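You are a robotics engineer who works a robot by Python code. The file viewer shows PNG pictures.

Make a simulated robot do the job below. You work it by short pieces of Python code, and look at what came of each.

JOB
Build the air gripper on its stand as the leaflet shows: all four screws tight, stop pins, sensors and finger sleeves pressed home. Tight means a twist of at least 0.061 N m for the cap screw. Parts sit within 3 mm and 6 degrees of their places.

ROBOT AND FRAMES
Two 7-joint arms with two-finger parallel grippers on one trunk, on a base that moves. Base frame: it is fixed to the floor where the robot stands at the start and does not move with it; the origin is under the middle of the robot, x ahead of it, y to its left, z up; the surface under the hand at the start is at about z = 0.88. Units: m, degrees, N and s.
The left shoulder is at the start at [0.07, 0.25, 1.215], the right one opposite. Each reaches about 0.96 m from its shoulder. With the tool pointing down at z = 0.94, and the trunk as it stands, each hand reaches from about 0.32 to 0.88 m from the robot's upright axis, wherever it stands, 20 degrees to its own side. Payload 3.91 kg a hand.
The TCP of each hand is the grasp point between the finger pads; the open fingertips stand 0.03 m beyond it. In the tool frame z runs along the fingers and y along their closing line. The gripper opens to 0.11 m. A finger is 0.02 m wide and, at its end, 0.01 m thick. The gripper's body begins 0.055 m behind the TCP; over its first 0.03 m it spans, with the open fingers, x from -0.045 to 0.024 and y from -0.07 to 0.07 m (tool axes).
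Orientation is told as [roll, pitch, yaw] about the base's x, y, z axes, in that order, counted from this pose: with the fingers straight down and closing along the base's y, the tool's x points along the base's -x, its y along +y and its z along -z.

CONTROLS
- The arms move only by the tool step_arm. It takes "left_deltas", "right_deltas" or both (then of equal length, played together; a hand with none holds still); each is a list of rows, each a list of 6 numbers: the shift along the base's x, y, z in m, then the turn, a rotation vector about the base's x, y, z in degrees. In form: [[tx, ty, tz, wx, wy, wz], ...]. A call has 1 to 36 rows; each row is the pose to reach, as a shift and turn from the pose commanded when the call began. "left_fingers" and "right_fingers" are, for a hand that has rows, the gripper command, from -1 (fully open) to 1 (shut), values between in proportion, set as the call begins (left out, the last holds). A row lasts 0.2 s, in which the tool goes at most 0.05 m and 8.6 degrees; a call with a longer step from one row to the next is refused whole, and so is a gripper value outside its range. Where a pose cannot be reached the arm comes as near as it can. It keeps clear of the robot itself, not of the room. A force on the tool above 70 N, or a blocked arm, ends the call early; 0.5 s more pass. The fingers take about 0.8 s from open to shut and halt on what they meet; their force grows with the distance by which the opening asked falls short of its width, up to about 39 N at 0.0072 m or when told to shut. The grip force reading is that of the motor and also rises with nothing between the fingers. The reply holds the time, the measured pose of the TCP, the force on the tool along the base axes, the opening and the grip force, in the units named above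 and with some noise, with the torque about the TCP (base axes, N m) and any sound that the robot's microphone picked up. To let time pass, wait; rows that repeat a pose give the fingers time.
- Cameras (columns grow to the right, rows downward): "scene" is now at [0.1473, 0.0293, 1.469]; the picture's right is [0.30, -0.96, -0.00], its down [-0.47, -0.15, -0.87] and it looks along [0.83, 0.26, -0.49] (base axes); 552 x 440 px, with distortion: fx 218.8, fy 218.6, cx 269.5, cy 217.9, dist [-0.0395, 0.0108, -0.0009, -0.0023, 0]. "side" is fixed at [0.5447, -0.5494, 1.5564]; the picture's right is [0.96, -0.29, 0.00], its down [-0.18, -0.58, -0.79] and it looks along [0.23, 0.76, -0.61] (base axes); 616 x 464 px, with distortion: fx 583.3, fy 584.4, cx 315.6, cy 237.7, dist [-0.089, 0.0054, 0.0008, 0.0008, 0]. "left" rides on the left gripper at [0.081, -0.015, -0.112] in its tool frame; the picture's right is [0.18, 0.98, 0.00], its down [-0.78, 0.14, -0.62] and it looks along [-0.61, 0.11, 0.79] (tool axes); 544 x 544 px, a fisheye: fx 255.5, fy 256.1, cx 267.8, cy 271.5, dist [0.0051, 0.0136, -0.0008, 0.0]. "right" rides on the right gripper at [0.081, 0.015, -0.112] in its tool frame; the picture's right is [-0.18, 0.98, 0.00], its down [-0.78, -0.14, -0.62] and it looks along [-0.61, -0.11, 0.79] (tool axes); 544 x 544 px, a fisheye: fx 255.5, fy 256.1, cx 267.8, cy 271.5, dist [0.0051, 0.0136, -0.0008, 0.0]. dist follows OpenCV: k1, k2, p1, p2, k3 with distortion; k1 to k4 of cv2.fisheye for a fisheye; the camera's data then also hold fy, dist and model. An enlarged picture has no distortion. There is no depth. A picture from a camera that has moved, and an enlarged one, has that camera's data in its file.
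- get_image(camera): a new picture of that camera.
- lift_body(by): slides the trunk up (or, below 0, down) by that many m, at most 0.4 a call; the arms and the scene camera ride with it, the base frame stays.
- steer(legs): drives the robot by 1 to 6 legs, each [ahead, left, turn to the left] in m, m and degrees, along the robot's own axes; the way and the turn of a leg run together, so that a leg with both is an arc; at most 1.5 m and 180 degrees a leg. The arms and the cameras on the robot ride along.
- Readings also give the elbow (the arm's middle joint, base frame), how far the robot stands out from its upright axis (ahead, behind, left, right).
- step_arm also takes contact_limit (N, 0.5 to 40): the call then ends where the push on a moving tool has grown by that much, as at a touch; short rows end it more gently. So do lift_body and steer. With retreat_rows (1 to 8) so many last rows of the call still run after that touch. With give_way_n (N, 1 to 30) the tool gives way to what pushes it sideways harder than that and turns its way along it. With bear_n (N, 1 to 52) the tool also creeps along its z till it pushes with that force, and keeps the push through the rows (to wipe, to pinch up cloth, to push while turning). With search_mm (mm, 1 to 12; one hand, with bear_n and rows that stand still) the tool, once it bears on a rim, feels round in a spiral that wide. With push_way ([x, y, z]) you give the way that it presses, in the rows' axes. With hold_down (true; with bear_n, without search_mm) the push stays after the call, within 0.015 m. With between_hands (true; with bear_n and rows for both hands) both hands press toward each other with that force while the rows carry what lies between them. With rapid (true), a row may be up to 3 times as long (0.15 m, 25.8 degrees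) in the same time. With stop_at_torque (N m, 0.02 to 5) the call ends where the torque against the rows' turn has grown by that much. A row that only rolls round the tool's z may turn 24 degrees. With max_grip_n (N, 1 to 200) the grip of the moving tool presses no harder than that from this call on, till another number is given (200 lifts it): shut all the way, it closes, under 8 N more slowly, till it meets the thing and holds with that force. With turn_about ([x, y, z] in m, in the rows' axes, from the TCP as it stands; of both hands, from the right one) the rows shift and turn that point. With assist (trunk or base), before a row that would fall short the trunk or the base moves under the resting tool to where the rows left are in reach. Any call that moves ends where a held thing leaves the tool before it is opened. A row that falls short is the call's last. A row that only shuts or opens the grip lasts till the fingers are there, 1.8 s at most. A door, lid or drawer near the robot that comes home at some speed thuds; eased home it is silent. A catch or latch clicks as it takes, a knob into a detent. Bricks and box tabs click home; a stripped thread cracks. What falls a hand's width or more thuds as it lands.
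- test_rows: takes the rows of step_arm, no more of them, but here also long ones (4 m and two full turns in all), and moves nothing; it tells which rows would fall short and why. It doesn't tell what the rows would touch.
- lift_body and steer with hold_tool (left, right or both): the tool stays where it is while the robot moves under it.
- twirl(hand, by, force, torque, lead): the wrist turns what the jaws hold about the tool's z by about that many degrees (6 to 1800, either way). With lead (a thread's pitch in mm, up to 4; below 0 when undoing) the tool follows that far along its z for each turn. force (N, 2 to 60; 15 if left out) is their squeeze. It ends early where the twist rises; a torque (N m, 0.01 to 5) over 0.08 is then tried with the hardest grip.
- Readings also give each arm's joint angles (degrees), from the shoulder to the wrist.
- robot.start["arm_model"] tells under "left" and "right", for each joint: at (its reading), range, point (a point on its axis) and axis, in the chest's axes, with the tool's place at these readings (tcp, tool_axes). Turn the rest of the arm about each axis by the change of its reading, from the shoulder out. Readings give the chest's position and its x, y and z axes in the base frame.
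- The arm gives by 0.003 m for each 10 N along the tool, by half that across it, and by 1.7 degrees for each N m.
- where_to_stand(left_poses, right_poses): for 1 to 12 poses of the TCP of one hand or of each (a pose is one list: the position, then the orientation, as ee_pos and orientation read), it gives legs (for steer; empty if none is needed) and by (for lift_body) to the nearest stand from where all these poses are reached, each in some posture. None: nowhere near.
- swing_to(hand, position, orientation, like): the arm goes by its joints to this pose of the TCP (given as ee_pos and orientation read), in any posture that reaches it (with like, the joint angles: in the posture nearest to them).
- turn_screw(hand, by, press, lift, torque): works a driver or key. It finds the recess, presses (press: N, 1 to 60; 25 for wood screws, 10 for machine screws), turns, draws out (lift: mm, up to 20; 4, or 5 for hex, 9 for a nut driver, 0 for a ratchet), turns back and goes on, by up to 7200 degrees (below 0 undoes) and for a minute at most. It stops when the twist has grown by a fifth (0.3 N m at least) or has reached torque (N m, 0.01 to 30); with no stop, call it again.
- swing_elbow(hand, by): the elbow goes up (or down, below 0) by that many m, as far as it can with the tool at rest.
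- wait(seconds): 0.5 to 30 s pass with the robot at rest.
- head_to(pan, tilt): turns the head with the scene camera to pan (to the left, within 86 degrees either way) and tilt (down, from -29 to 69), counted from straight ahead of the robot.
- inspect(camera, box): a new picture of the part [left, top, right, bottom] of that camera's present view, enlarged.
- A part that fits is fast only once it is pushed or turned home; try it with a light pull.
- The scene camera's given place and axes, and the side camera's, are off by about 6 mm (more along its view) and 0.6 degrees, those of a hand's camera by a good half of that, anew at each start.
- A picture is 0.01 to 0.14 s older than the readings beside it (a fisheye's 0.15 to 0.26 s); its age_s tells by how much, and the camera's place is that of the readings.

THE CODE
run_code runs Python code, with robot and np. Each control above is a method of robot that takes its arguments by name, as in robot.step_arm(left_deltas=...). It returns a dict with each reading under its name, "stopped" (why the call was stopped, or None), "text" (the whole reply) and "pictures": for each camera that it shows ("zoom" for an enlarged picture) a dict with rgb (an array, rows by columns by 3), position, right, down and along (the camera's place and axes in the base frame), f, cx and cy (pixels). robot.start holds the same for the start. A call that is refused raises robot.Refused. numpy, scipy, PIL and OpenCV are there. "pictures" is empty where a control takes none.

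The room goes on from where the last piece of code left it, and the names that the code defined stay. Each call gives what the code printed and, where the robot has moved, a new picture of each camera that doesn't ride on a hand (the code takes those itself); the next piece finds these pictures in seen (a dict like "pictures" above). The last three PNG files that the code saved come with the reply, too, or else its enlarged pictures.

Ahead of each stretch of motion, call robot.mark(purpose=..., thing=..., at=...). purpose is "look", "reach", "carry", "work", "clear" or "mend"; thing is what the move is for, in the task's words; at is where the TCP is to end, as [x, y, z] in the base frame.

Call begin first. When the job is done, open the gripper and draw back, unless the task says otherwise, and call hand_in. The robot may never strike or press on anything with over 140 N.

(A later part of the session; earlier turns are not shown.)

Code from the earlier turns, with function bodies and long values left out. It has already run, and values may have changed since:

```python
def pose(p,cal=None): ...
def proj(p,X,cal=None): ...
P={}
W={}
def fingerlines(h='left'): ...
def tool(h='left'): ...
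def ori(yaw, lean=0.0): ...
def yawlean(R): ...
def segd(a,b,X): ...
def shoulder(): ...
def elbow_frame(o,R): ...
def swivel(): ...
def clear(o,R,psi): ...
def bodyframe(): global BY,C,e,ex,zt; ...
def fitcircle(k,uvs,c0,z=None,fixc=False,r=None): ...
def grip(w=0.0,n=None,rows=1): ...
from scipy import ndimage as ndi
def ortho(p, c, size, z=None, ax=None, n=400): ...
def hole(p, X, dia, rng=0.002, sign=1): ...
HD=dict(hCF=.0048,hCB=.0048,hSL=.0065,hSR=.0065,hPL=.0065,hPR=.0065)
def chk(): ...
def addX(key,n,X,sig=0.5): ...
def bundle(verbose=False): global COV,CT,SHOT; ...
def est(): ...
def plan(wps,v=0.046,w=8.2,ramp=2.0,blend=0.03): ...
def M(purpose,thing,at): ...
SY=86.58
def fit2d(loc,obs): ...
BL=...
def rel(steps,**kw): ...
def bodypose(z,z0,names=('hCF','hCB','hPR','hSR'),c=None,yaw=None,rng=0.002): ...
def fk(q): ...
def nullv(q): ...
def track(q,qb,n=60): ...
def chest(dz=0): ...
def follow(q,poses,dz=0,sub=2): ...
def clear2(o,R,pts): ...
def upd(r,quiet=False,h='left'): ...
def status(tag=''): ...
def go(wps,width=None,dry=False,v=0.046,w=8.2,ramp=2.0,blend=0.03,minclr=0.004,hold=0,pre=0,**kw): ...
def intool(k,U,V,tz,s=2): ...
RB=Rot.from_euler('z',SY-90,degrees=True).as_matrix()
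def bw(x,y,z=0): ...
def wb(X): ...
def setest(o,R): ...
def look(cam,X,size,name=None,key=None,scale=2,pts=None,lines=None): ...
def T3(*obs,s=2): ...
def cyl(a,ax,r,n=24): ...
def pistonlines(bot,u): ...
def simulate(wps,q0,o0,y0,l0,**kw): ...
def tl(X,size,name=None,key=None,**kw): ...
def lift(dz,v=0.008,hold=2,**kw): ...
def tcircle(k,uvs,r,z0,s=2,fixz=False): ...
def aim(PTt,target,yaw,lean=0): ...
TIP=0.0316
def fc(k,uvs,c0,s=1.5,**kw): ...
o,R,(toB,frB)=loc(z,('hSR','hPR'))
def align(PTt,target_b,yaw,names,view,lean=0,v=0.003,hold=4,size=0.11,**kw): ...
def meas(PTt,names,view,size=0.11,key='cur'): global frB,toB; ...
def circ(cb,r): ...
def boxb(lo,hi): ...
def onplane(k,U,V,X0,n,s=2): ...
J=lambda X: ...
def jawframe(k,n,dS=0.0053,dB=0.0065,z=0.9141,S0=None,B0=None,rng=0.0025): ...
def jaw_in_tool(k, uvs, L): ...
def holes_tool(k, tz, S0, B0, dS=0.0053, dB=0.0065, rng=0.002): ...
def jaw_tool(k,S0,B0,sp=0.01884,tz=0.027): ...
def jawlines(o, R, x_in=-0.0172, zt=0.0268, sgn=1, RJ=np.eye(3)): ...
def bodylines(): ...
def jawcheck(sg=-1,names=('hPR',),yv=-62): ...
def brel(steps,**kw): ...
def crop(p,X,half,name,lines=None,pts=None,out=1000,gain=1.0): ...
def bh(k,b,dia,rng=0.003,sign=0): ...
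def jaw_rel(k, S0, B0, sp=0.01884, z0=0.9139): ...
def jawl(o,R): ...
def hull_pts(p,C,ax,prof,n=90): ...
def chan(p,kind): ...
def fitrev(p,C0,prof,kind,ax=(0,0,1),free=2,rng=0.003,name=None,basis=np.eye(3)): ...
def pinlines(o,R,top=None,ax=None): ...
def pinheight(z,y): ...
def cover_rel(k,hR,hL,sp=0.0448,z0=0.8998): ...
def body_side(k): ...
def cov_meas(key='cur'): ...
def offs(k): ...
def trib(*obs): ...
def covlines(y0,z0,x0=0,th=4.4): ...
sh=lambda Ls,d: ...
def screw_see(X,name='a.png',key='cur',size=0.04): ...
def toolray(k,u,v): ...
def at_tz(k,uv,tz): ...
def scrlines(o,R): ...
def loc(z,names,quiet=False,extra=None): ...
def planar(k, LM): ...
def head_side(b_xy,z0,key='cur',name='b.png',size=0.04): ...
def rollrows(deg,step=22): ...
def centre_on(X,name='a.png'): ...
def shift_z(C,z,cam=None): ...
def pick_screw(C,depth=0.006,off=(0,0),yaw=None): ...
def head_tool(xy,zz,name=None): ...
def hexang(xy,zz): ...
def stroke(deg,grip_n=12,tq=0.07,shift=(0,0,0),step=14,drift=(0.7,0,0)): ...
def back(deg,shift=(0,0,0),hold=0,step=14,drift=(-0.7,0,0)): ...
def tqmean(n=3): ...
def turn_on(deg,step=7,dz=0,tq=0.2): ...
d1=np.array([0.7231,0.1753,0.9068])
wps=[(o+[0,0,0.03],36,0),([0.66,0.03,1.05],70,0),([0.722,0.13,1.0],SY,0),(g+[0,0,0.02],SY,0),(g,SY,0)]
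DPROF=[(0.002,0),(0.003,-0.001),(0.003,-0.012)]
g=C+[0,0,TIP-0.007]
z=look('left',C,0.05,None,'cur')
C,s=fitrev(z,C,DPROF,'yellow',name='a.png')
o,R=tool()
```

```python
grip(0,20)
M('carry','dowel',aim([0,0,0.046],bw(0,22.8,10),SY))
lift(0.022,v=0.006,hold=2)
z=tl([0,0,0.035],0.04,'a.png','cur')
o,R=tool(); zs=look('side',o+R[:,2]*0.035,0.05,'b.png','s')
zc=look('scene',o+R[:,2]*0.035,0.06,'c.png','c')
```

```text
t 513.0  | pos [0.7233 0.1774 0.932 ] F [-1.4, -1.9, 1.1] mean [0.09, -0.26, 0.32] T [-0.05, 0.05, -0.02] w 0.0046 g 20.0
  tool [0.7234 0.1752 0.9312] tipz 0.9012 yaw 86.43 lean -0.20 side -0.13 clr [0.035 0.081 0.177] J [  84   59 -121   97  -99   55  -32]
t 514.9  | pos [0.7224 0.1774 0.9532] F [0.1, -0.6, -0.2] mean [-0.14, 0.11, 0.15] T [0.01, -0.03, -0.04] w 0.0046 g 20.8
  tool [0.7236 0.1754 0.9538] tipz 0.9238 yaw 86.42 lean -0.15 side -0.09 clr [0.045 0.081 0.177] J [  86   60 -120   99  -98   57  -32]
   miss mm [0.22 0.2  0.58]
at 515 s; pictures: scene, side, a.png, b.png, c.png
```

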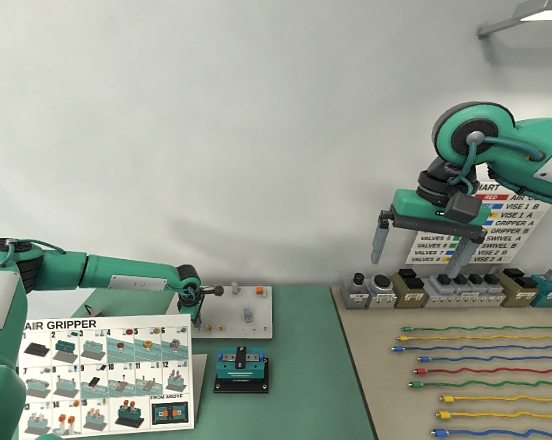

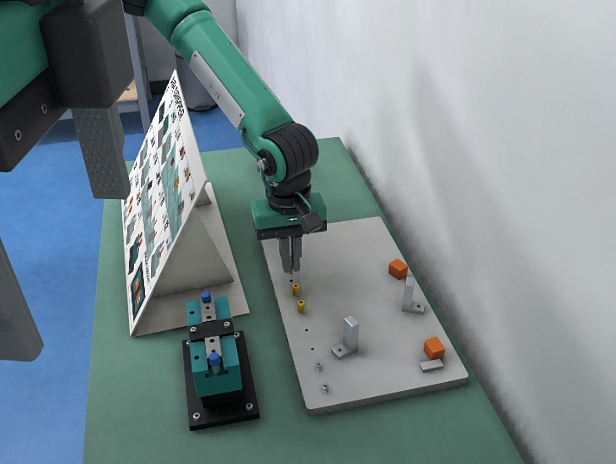

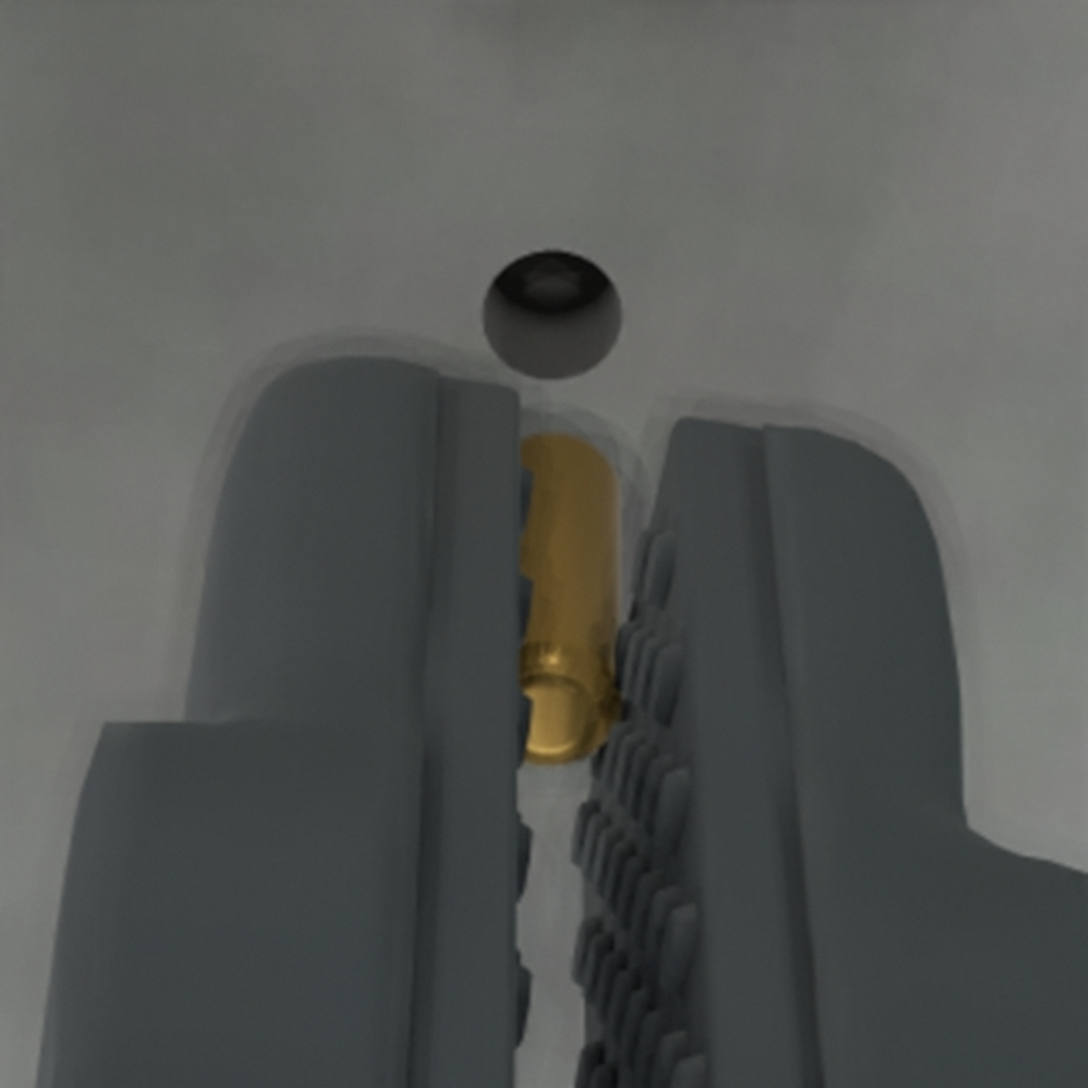

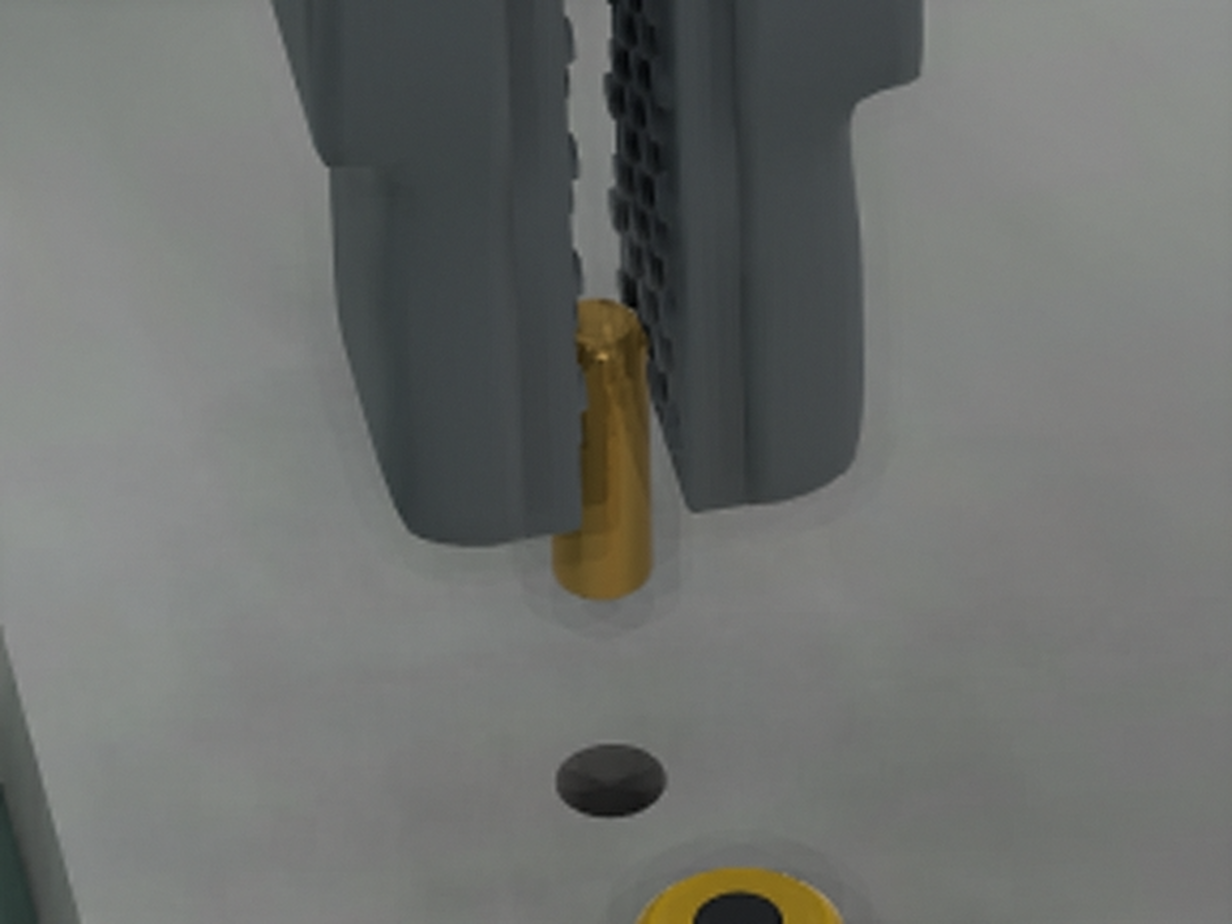

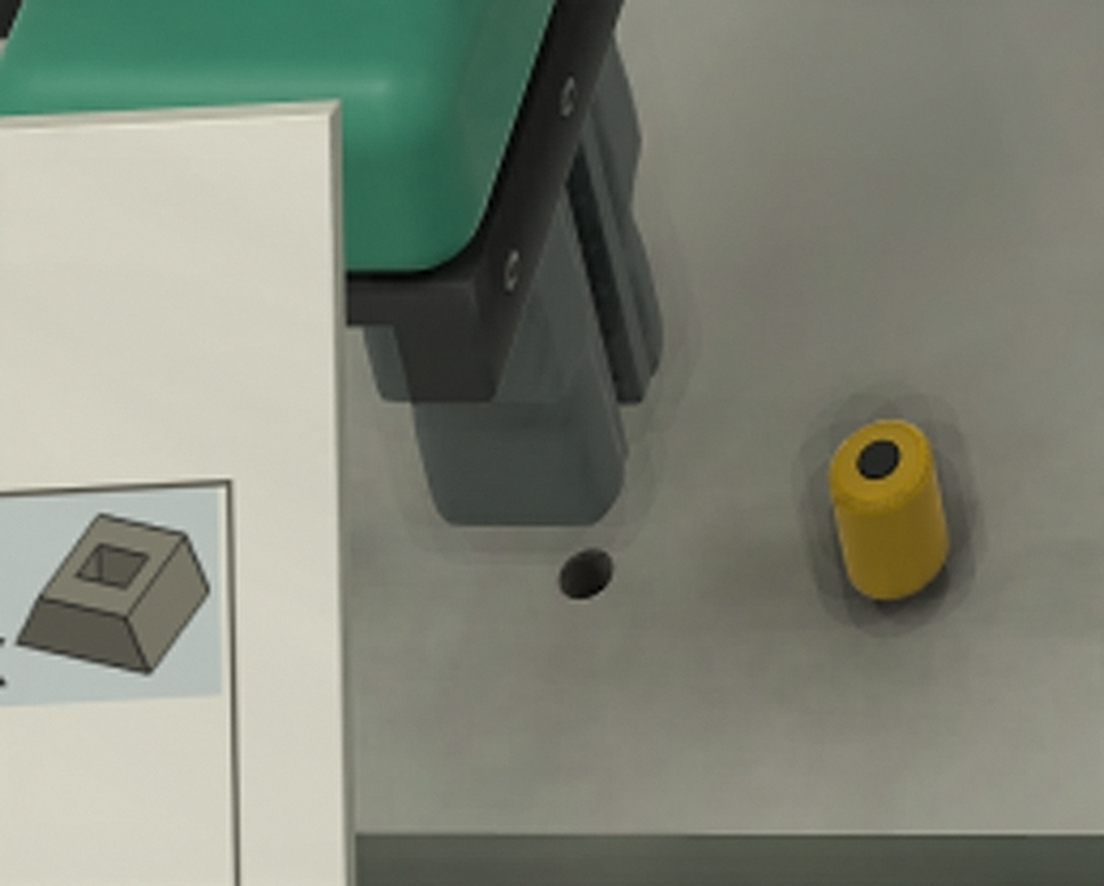

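```python
def dprof(L): return [(0.0018,0),(0.003,-0.0012),(0.003,-L+0.0012),(0.0018,-L)]
o,R=tool()
for L in (0.018,0.020,0.022):
    Cs,ss=fitrev(P['s'],o+R@[0,0.0002,0.0245],dprof(L),'yellow'); Cl,sl=fitrev(P['cur'],o+R@[0,0.0002,0.0245],dprof(L),'yellow')
    print(L,((Cs-o)@R*1e3).round(2),round(ss,2),((Cl-o)@R*1e3).round(2),round(sl,2))
L=0.020
Cs,ss=fitrev(P['s'],o+R@[0,0.0002,0.0245],dprof(L),'yellow',name='b.png'); Cl,sl=fitrev(P['cur'],o+R@[0,0.0002,0.0245],dprof(L),'yellow',name='a.png')
```

```text
0.018 [ 1.05  1.12 24.5 ] 3.27 [-0.94 -0.1  24.5 ] 2.26
0.02 [-0.98  0.81 24.5 ] 3.49 [-1.43 -0.16 24.5 ] 2.35
0.022 [-0.8   0.84 24.5 ] 2.57 [-2.63  0.14 24.49] 1.89
at 515 s; pictures: b.png, a.png
```

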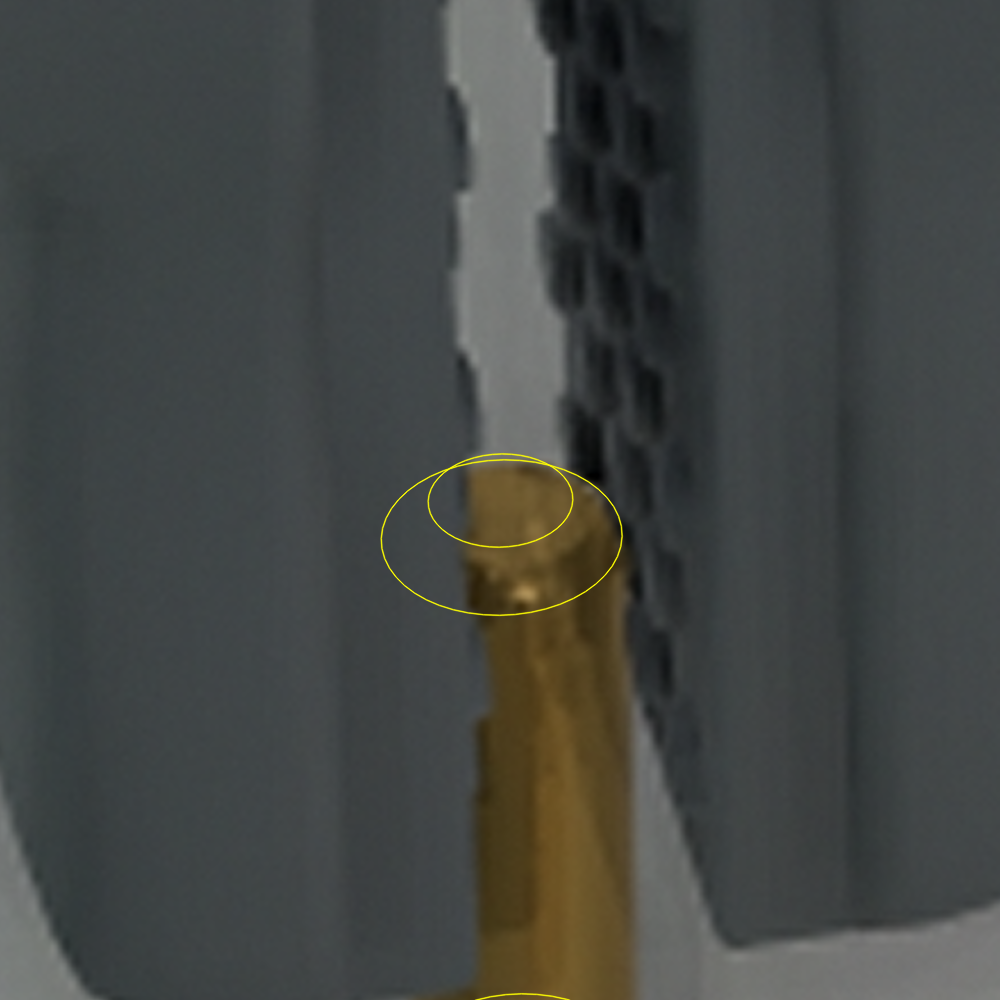

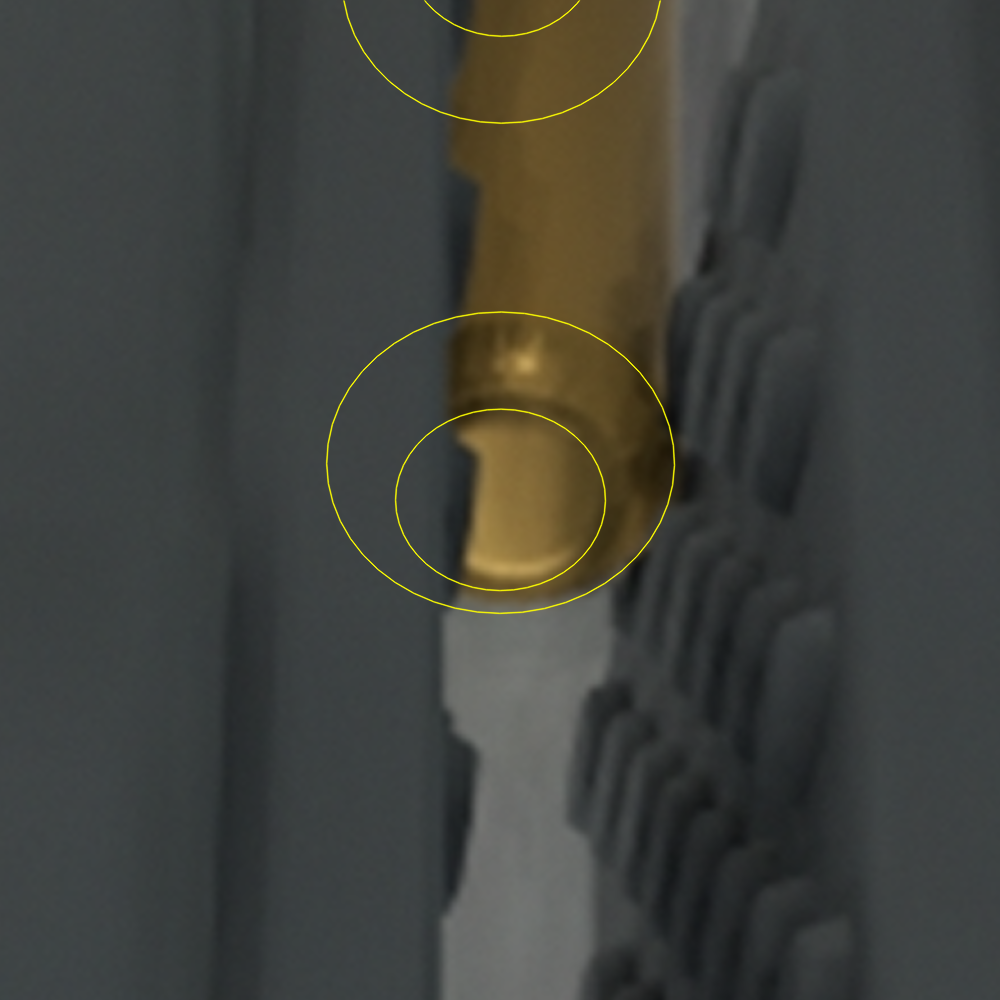

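```python
BL['jRs']=np.array([0.0002,-0.0405,0.0047]); BL['jRb']=np.array([0.0002,-0.0215,0.0047]); BL['jLs']=np.array([0.0,0.0418,0.0047]); BL['jLb']=np.array([0.0,0.0228,0.0047])
PT=np.array([-0.0007,0,0.0442])
tg=aim(PT,bw(0,22.8,8.2),SY); M('carry','dowel',aim(PT,bw(0,22.8,-5),SY))
o,R=tool()
wps=[(o+[0,-0.005,0.035],SY,0),([0.70,0.06,1.058],SY,0),(tg+[0.01,0,0.026],SY,0),(tg,SY,0)]
go(wps,v=0.024,ramp=3,blend=[0.03,0.05,0.02],hold=4)
NM=['hSL','hSR','jRs','jRb','jLs','jLb','sF','sB']
meas(PT,['hSR','jRs','jRb','sF','sB','hSL'],(0,0,5),0.13)
z=tl([0,0,0.042],0.04,'a.png','cur2')
zs=look('side',bw(0,22.8,10),0.04,'b.png','s')
```

```text
t 518.9  | pos [0.5688 0.0364 1.0336] F [-0.1, -0.1, 0.5] mean [-0.21, 0.08, -0.06] T [0.0, -0.03, 0.01] w 0.0046 g 20.5
  tool [0.5679 0.0363 1.0322] tipz 1.0022 yaw 86.44 lean 0.30 side 0.49 clr [0.065 0.052 0.324] J [  92   50 -118  125 -105   68    4]
   miss mm [-2.71 -0.89  0.38]
  skip sB 6.3 6.8
loc: n 5 seen off [-2.02 -0.99  0.33 -0.08] res 0.07 | tips in body [-1.   22.32 20.85] yaw 86.52 lean 0.30
   PART at [-1.11 23.09  8.26]
at 519 s; pictures: scene, side, a.png, b.png
```

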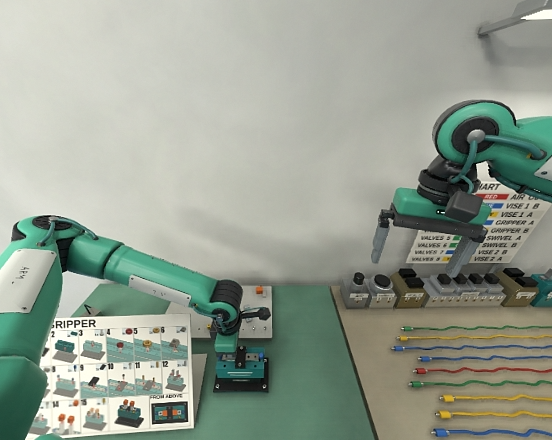

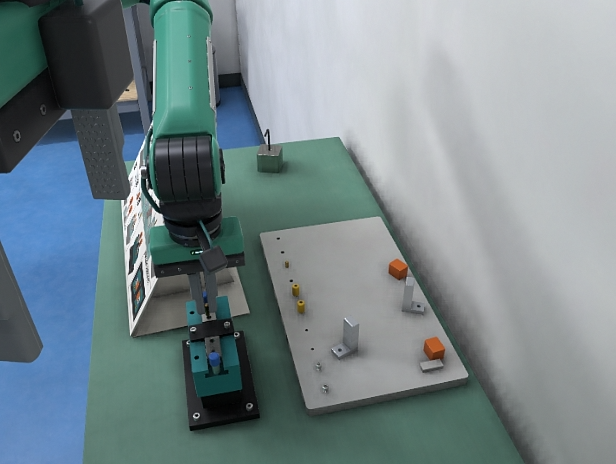

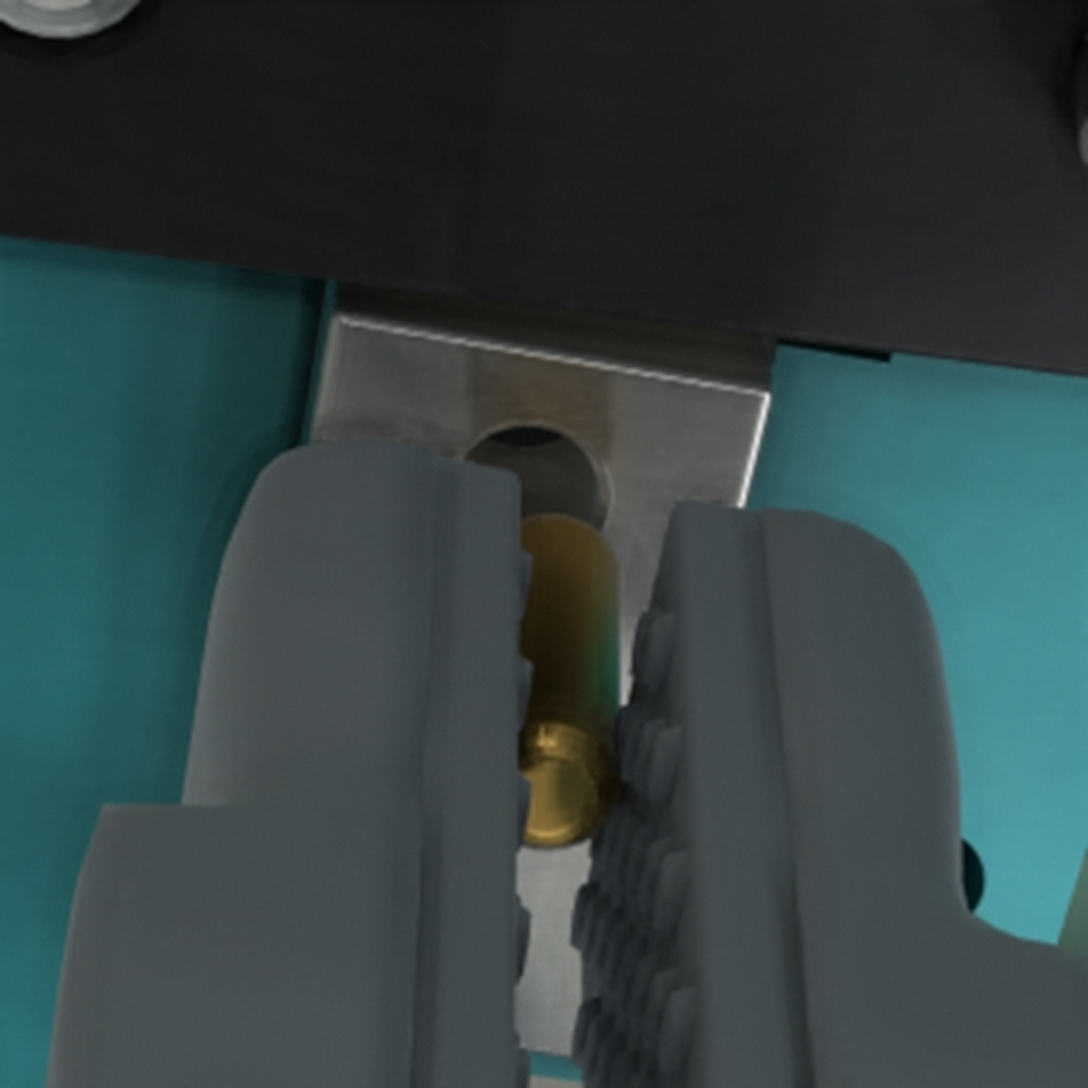

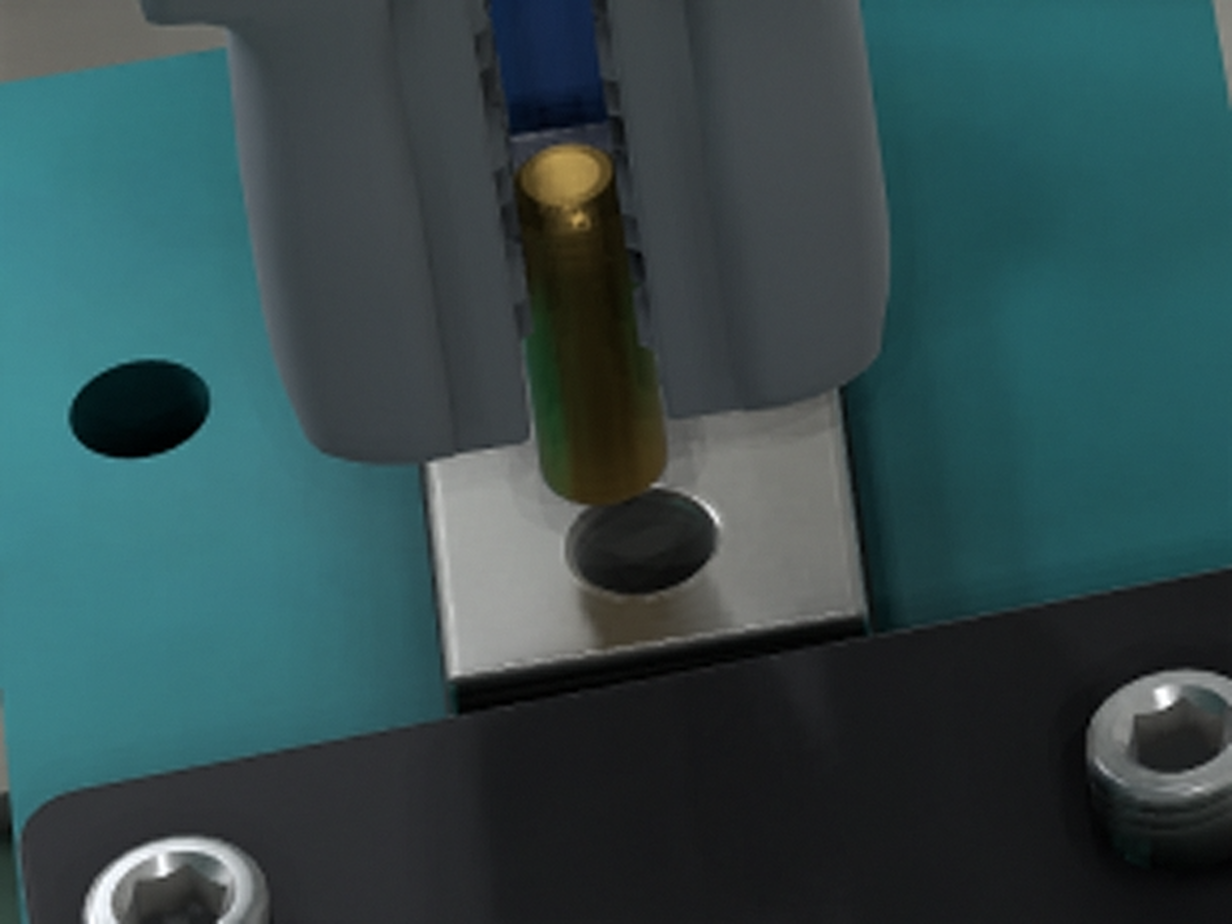

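```python
def endarc(p,C0,r,chan_='yellow',rng=0.003,span=65):
    # fit the near rim (toward the camera) of a vertical cylinder's lower shoulder; returns centre on the plane z=C0[2]
    c=pose(p)[0]; a0=np.arctan2(c[1]-C0[1],c[0]-C0[0]); t=a0+np.radians(np.linspace(-span,span,25))
    G=ndi.gaussian_filter(p['rgb'].astype(float),(0.8,0.8,0))
    def sc(x):
        C=C0+np.r_[x,0]*1e-3; N=np.c_[np.cos(t),np.sin(t),0*t]
        U=proj(p,C+(r-0.00015)*N); V=proj(p,C+(r+0.00015)*N)
        g=lambda U: np.array([ndi.map_coordinates(G[...,k],[U[:,1],U[:,0]],order=1,mode='nearest') for k in range(3)])
        a,b=g(U),g(V)
        if chan_=='yellow': d=((a[0]+a[1])/2-a[2])-((b[0]+b[1])/2-b[2])
        else: d=np.linalg.norm(a-b,axis=0)
        return (np.sign(d)*np.sqrt(np.abs(d))).mean()
    gs=np.arange(-rng*1e3,rng*1e3+1e-6,0.15); b=max((sc([a,c_]),a,c_) for a in gs for c_ in gs)
    return C0+np.array([b[1],b[2],0])*1e-3,b[0]
def dowel_off(hole_b,zs_key='s',zl_key='cur2',h=4.7):
    for k in (zs_key,zl_key):
        p=P[k]; out=[]
        Hc,s1=endarc(p,bw(*hole_b) if k==zs_key else frB(hole_b),0.00338,'any',0.0015,span=100 if k==zs_key else 55)
        for hh in (h-1,h,h+1):
            C,s=endarc(p,Hc+[0,0,hh*1e-3],0.003); out.append((hh,((C-Hc)@RB*1e3)[:2].round(2),round(s,1)))
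        print(k,wb(Hc).round(2),round(s1,1),out)
dowel_off((0,22.8,4.7))
```

```text
s [ 0.02 22.5   4.7 ] 9.1 [(3.7, array([-1.03,  2.19]), np.float64(3.7)), (4.7, array([-1.12,  1.14]), np.float64(3.7)), (5.7, array([-1.06,  0.09]), np.float64(3.7))]
cur2 [-2.07 21.68  5.03] 7.5 [(3.7, array([-1.31,  1.73]), np.float64(2.9)), (4.7, array([-1.12,  1.14]), np.float64(2.9)), (5.7, array([-1.09,  0.69]), np.float64(2.9))]
at 519 s; pictures: none, as the robot has not moved
```

```python
brel([[0.7,-0.7,-0.8],[1.2,-1.2,-1.8],[1.2,-1.2,-2.6]]+[[1.2,-1.2,-2.6]]*3)
meas(PT,['hSR','jRs','jRb','sF','hSL'],(0,0,5),0.13)
z=tl([0,0,0.042],0.04,'a.png','cur2')
zs=look('side',bw(0,22.8,10),0.04,'b.png','s')
```

```text
t 520.2  | pos [0.5705 0.0362 1.0296] F [0.5, -0.4, 0.3] mean [-0.33, 0.08, 0.05] T [-0.03, 0.0, 0.0] w 0.0046 g 20.3
  tool [0.5721 0.0343 1.0299] tipz 0.9999 yaw 86.46 lean 0.39 side 0.42 clr [0.063 0.054 0.32 ] J [  92   50 -118  124 -105   68    4]
  skip hSL 4.54 4.1
loc: n 4 seen off [ 0.74 -1.98  0.66  0.02] res 0.04 | tips in body [ 0.62 21.43 18.23] yaw 86.44 lean 0.39
   PART at [ 0.53 22.21  5.64]
at 520 s; pictures: scene, side, a.png, b.png
```

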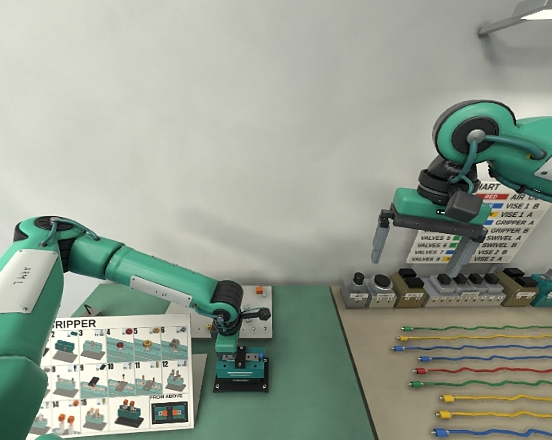

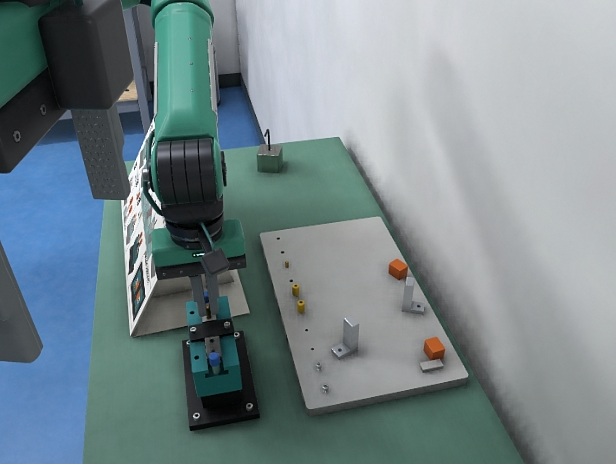

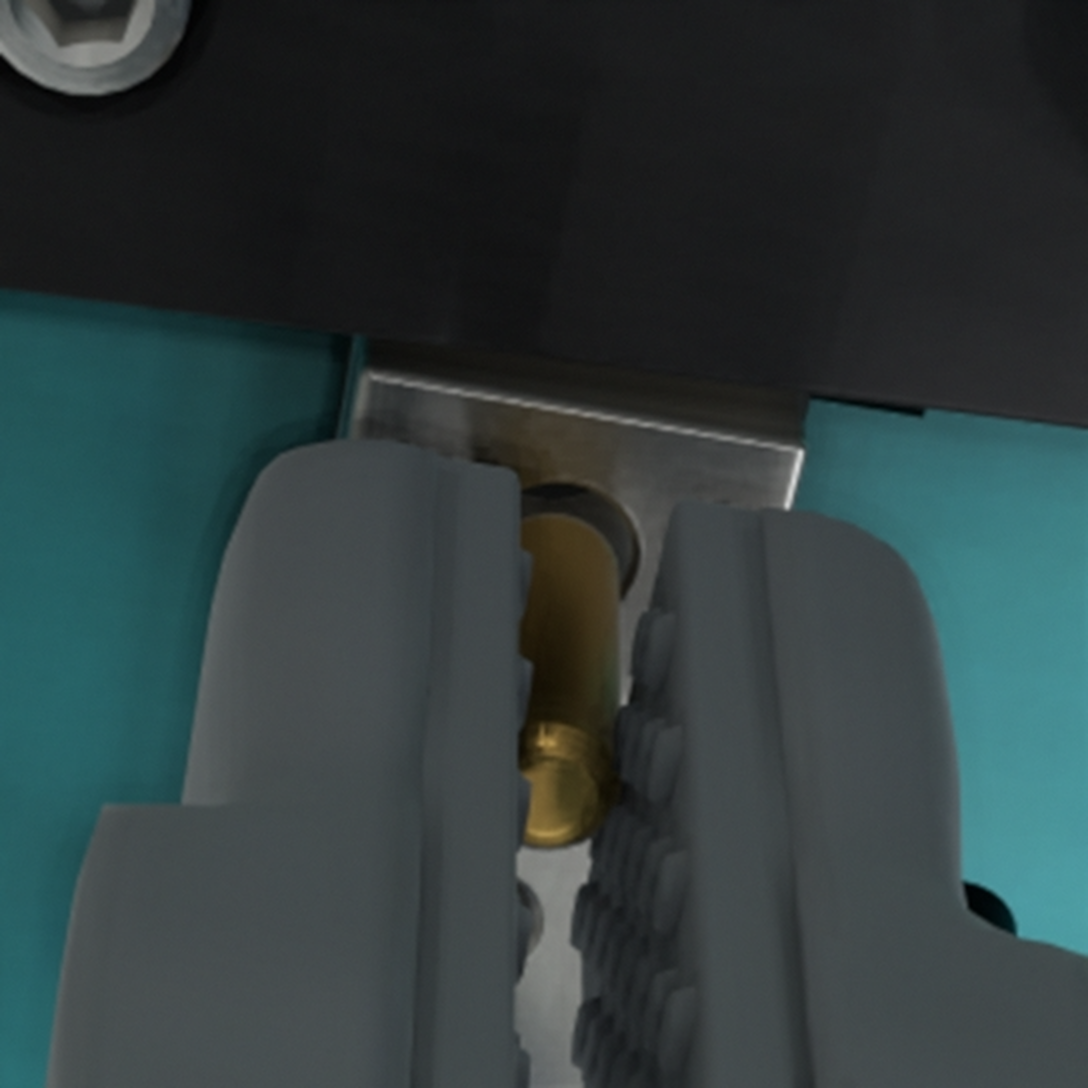

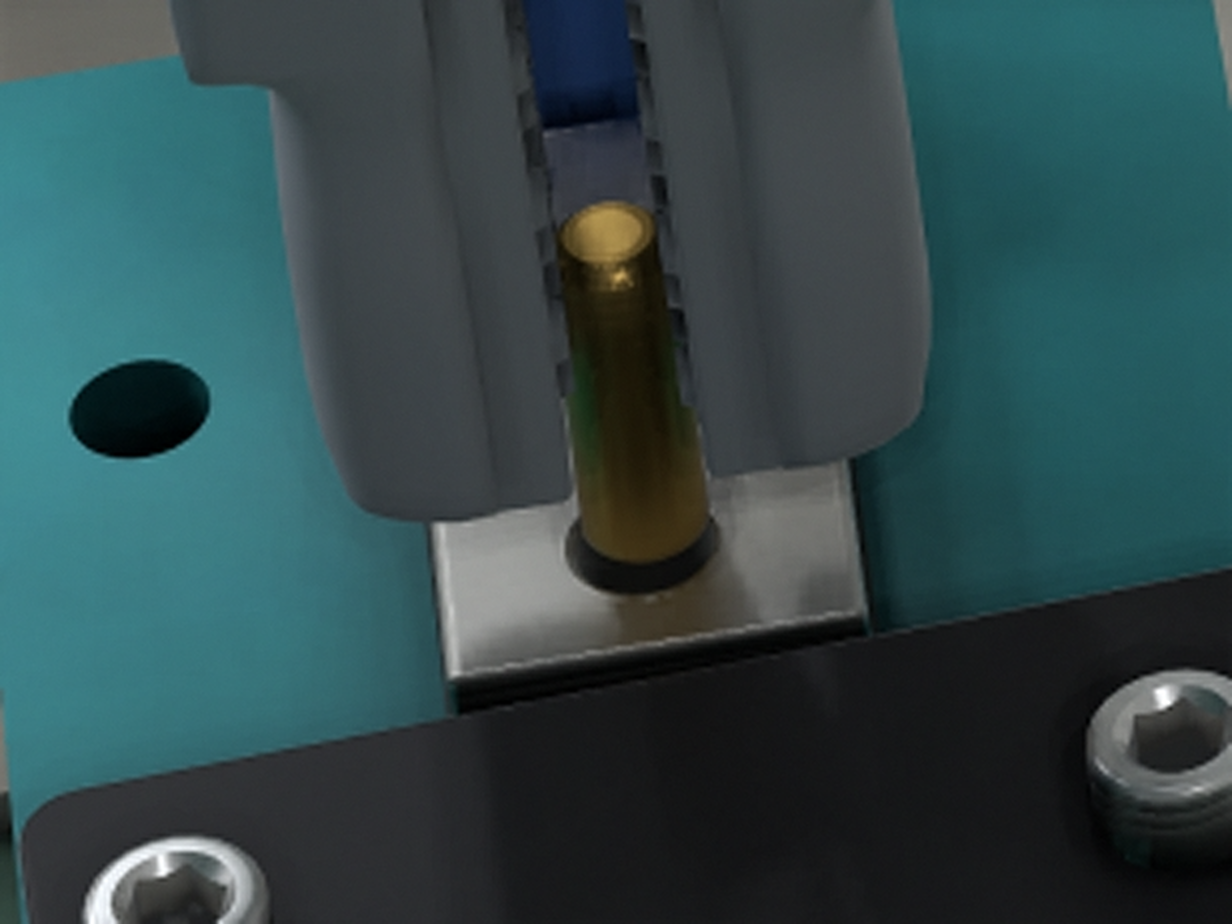

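```python
r=brel([[-0.3,0,-d] for d in [0.8,1.6,2.4,3.4,4.6,6,7.4,8.6,9.6,10.4,11.2,12]],contact_limit=3.5)
meas(PT,['hSR','jRs','jRb','sF'],(0,0,5),0.13)
z=tl([0,0,0.035],0.04,'a.png','cur2')
zs=look('side',bw(0,22.8,10),0.04,'b.png','s')
```

```text
t 522.8  | pos [0.5701 0.0364 1.019 ] F [0.7, 0.6, 0.1] mean None T [-0.01, 0.01, 0.03] w 0.0046 g 20.5
  tool [0.5707 0.035  1.0166] tipz 0.9866 yaw 86.45 lean 0.28 side 0.49 clr [0.051 0.052 0.321] J [  90   49 -118  124 -106   67    4]
loc: n 4 seen off [-0.62 -1.78 -1.2   0.01] res 0.06 | tips in body [ 0.47 21.85  6.75] yaw 86.45 lean 0.28
   PART at [ 0.36 22.61 -5.85]
at 523 s; pictures: scene, side, a.png, b.png
```

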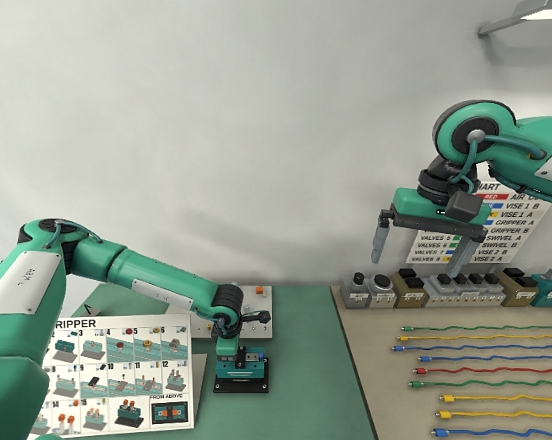

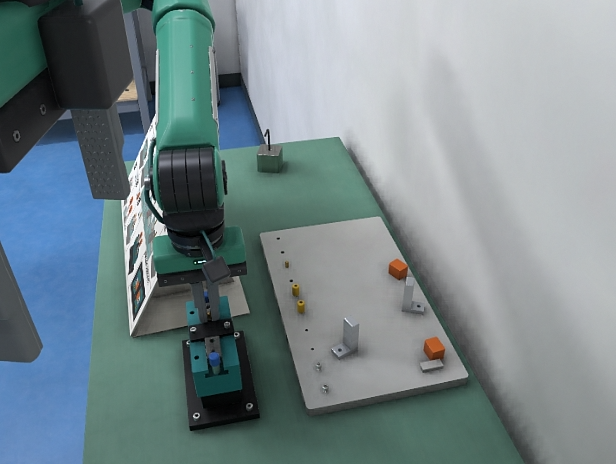

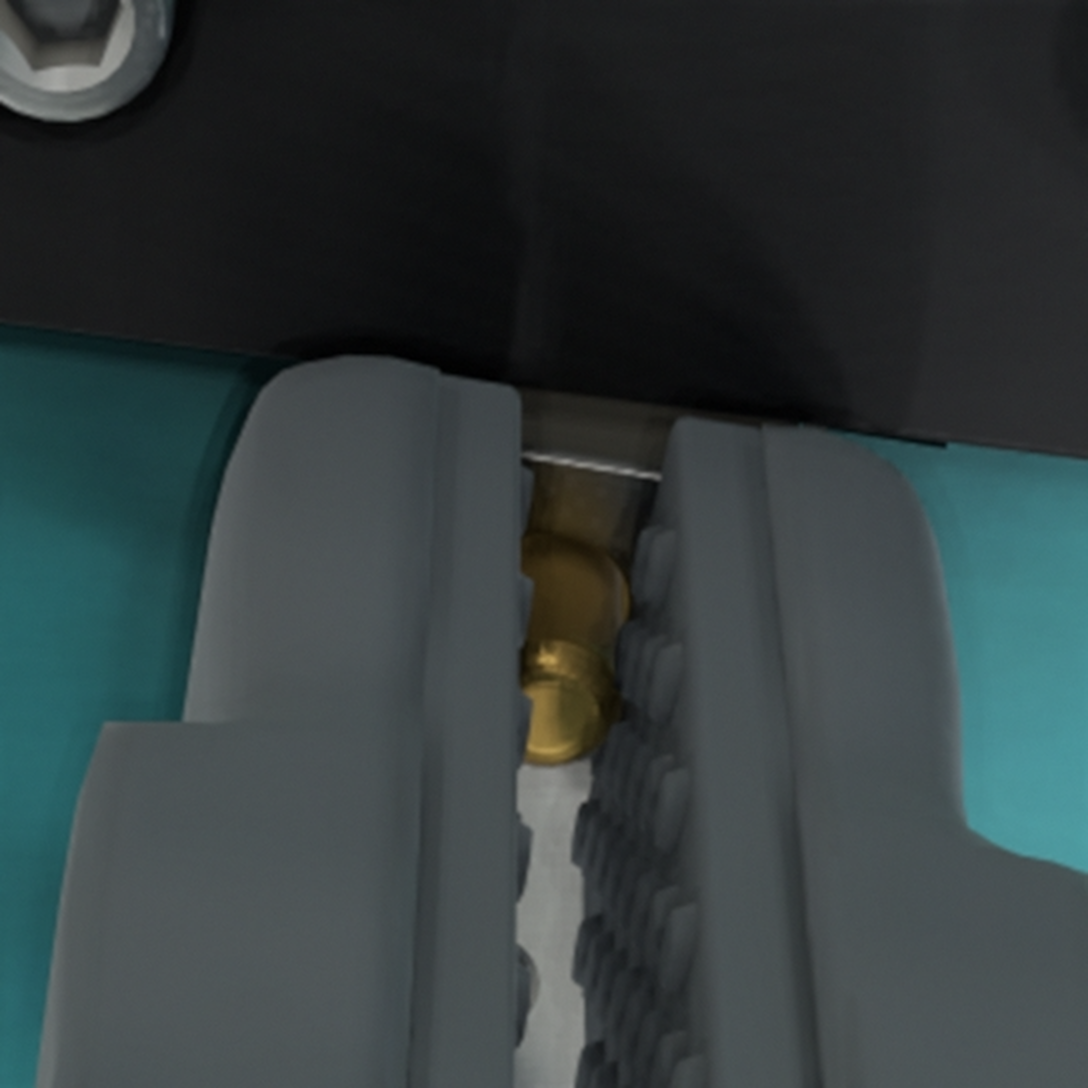

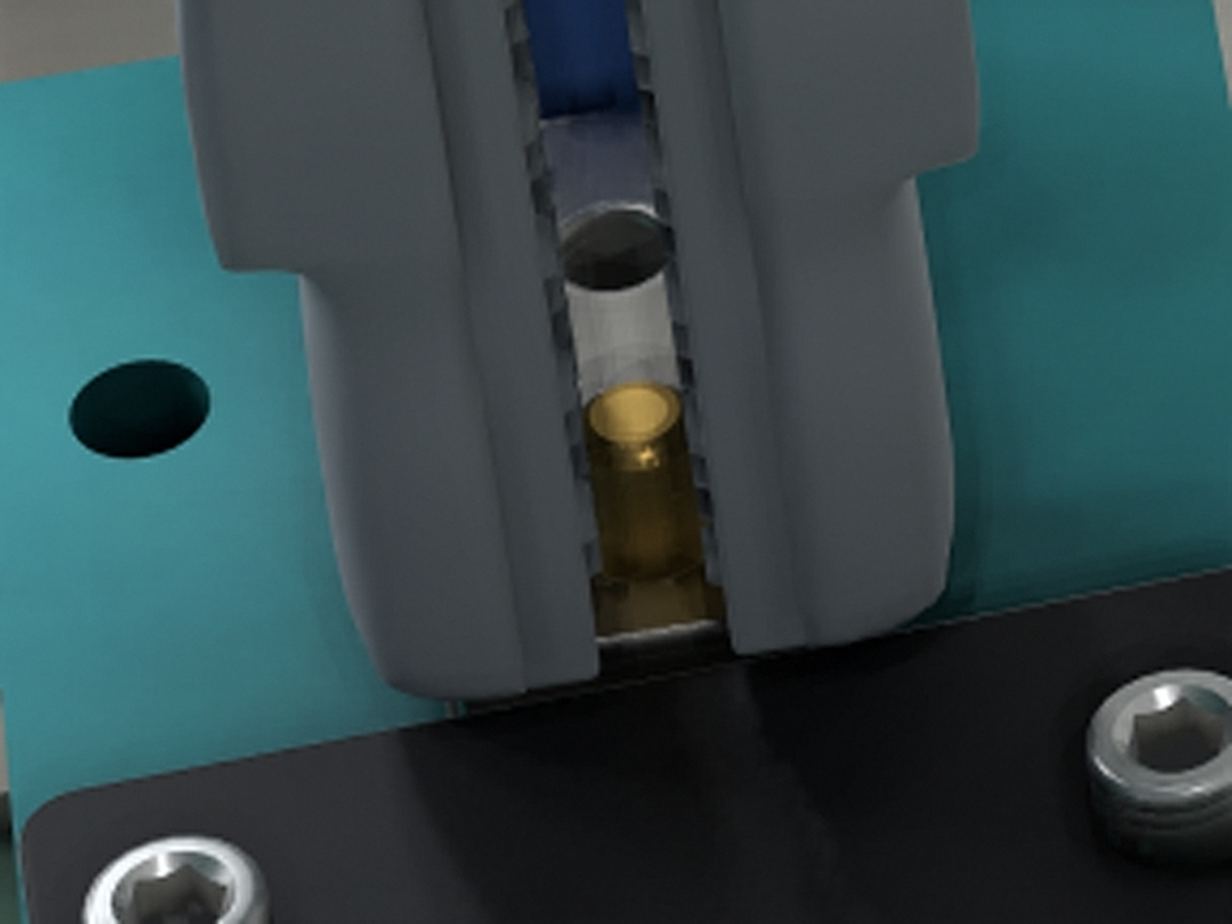

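```python
o,R=est(); M('clear','dowel',o+[0,0,0.03])
d2=np.array([0.7246,0.2134,0.9068])
g=d2+[0,0,TIP+0.007]
M('reach','dowel',g)
wps=[(o+[0,0,0.028],SY,0),([0.70,0.06,1.045],SY,0),([0.724,0.17,0.995],SY,0),(g+[0,0,0.02],SY,0),(g,SY,0)]
go(wps,width=0.015,pre=2,v=0.03,ramp=3,blend=[0.015,0.05,0.04,0.015],hold=4,max_grip_n=200)
DPROF=[(0.0018,0),(0.003,-0.0012),(0.003,-0.012)]
z=look('left',d2,0.05,None,'cur'); C,s=fitrev(z,d2,DPROF,'yellow',name='a.png'); print(C,s)
o,R=tool(); print('in tool',(C-o)@R*1e3)
look('side',bw(0,0,5),0.15,None,'sB')
for n in ['hSL','hSR','jRs','jRb','jLs']: print(n,bh('sB',BL[n]*1e3,HD[n]))
zs=look('side',bw(0,22.8,10),0.04,'b.png','s')
look('scene',bw(0,22,5),0.06,'c.png','cB')
```

```text
t 528.2  | pos [0.7218 0.2136 0.9449] F [0.1, -0.3, 0.3] mean [0.06, 0.03, -0.08] T [0.0, 0.01, 0.0] w 0.0144 g 0.1
  tool [0.7241 0.2115 0.944 ] tipz 0.9140 yaw 86.91 lean -0.23 side -0.18 clr [0.036 0.081 0.179] J [  85   64 -120   98  -98   56  -36]
   miss mm [-0.53 -1.87 -1.45]
[0.7251 0.2125 0.9068] 4.737781898532394
in tool [-1.2052 -0.9014 37.1518]
hSL (array([-22.47,  41.84,   0.  ]), np.float64(6.52), np.float64(11.1))
hSR (array([-22.46, -42.24,   0.  ]), np.float64(6.5), np.float64(11.5))
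jRs (array([  0.17, -40.59,   4.7 ]), np.float64(5.74), np.float64(11.7))
jRb (array([  0.17, -21.65,   4.7 ]), np.float64(6.91), np.float64(13.5))
jLs (array([ 0.28, 42.5 ,  4.7 ]), np.float64(5.59), np.float64(10.7))
at 528 s; pictures: scene, side, a.png, b.png, c.png
```

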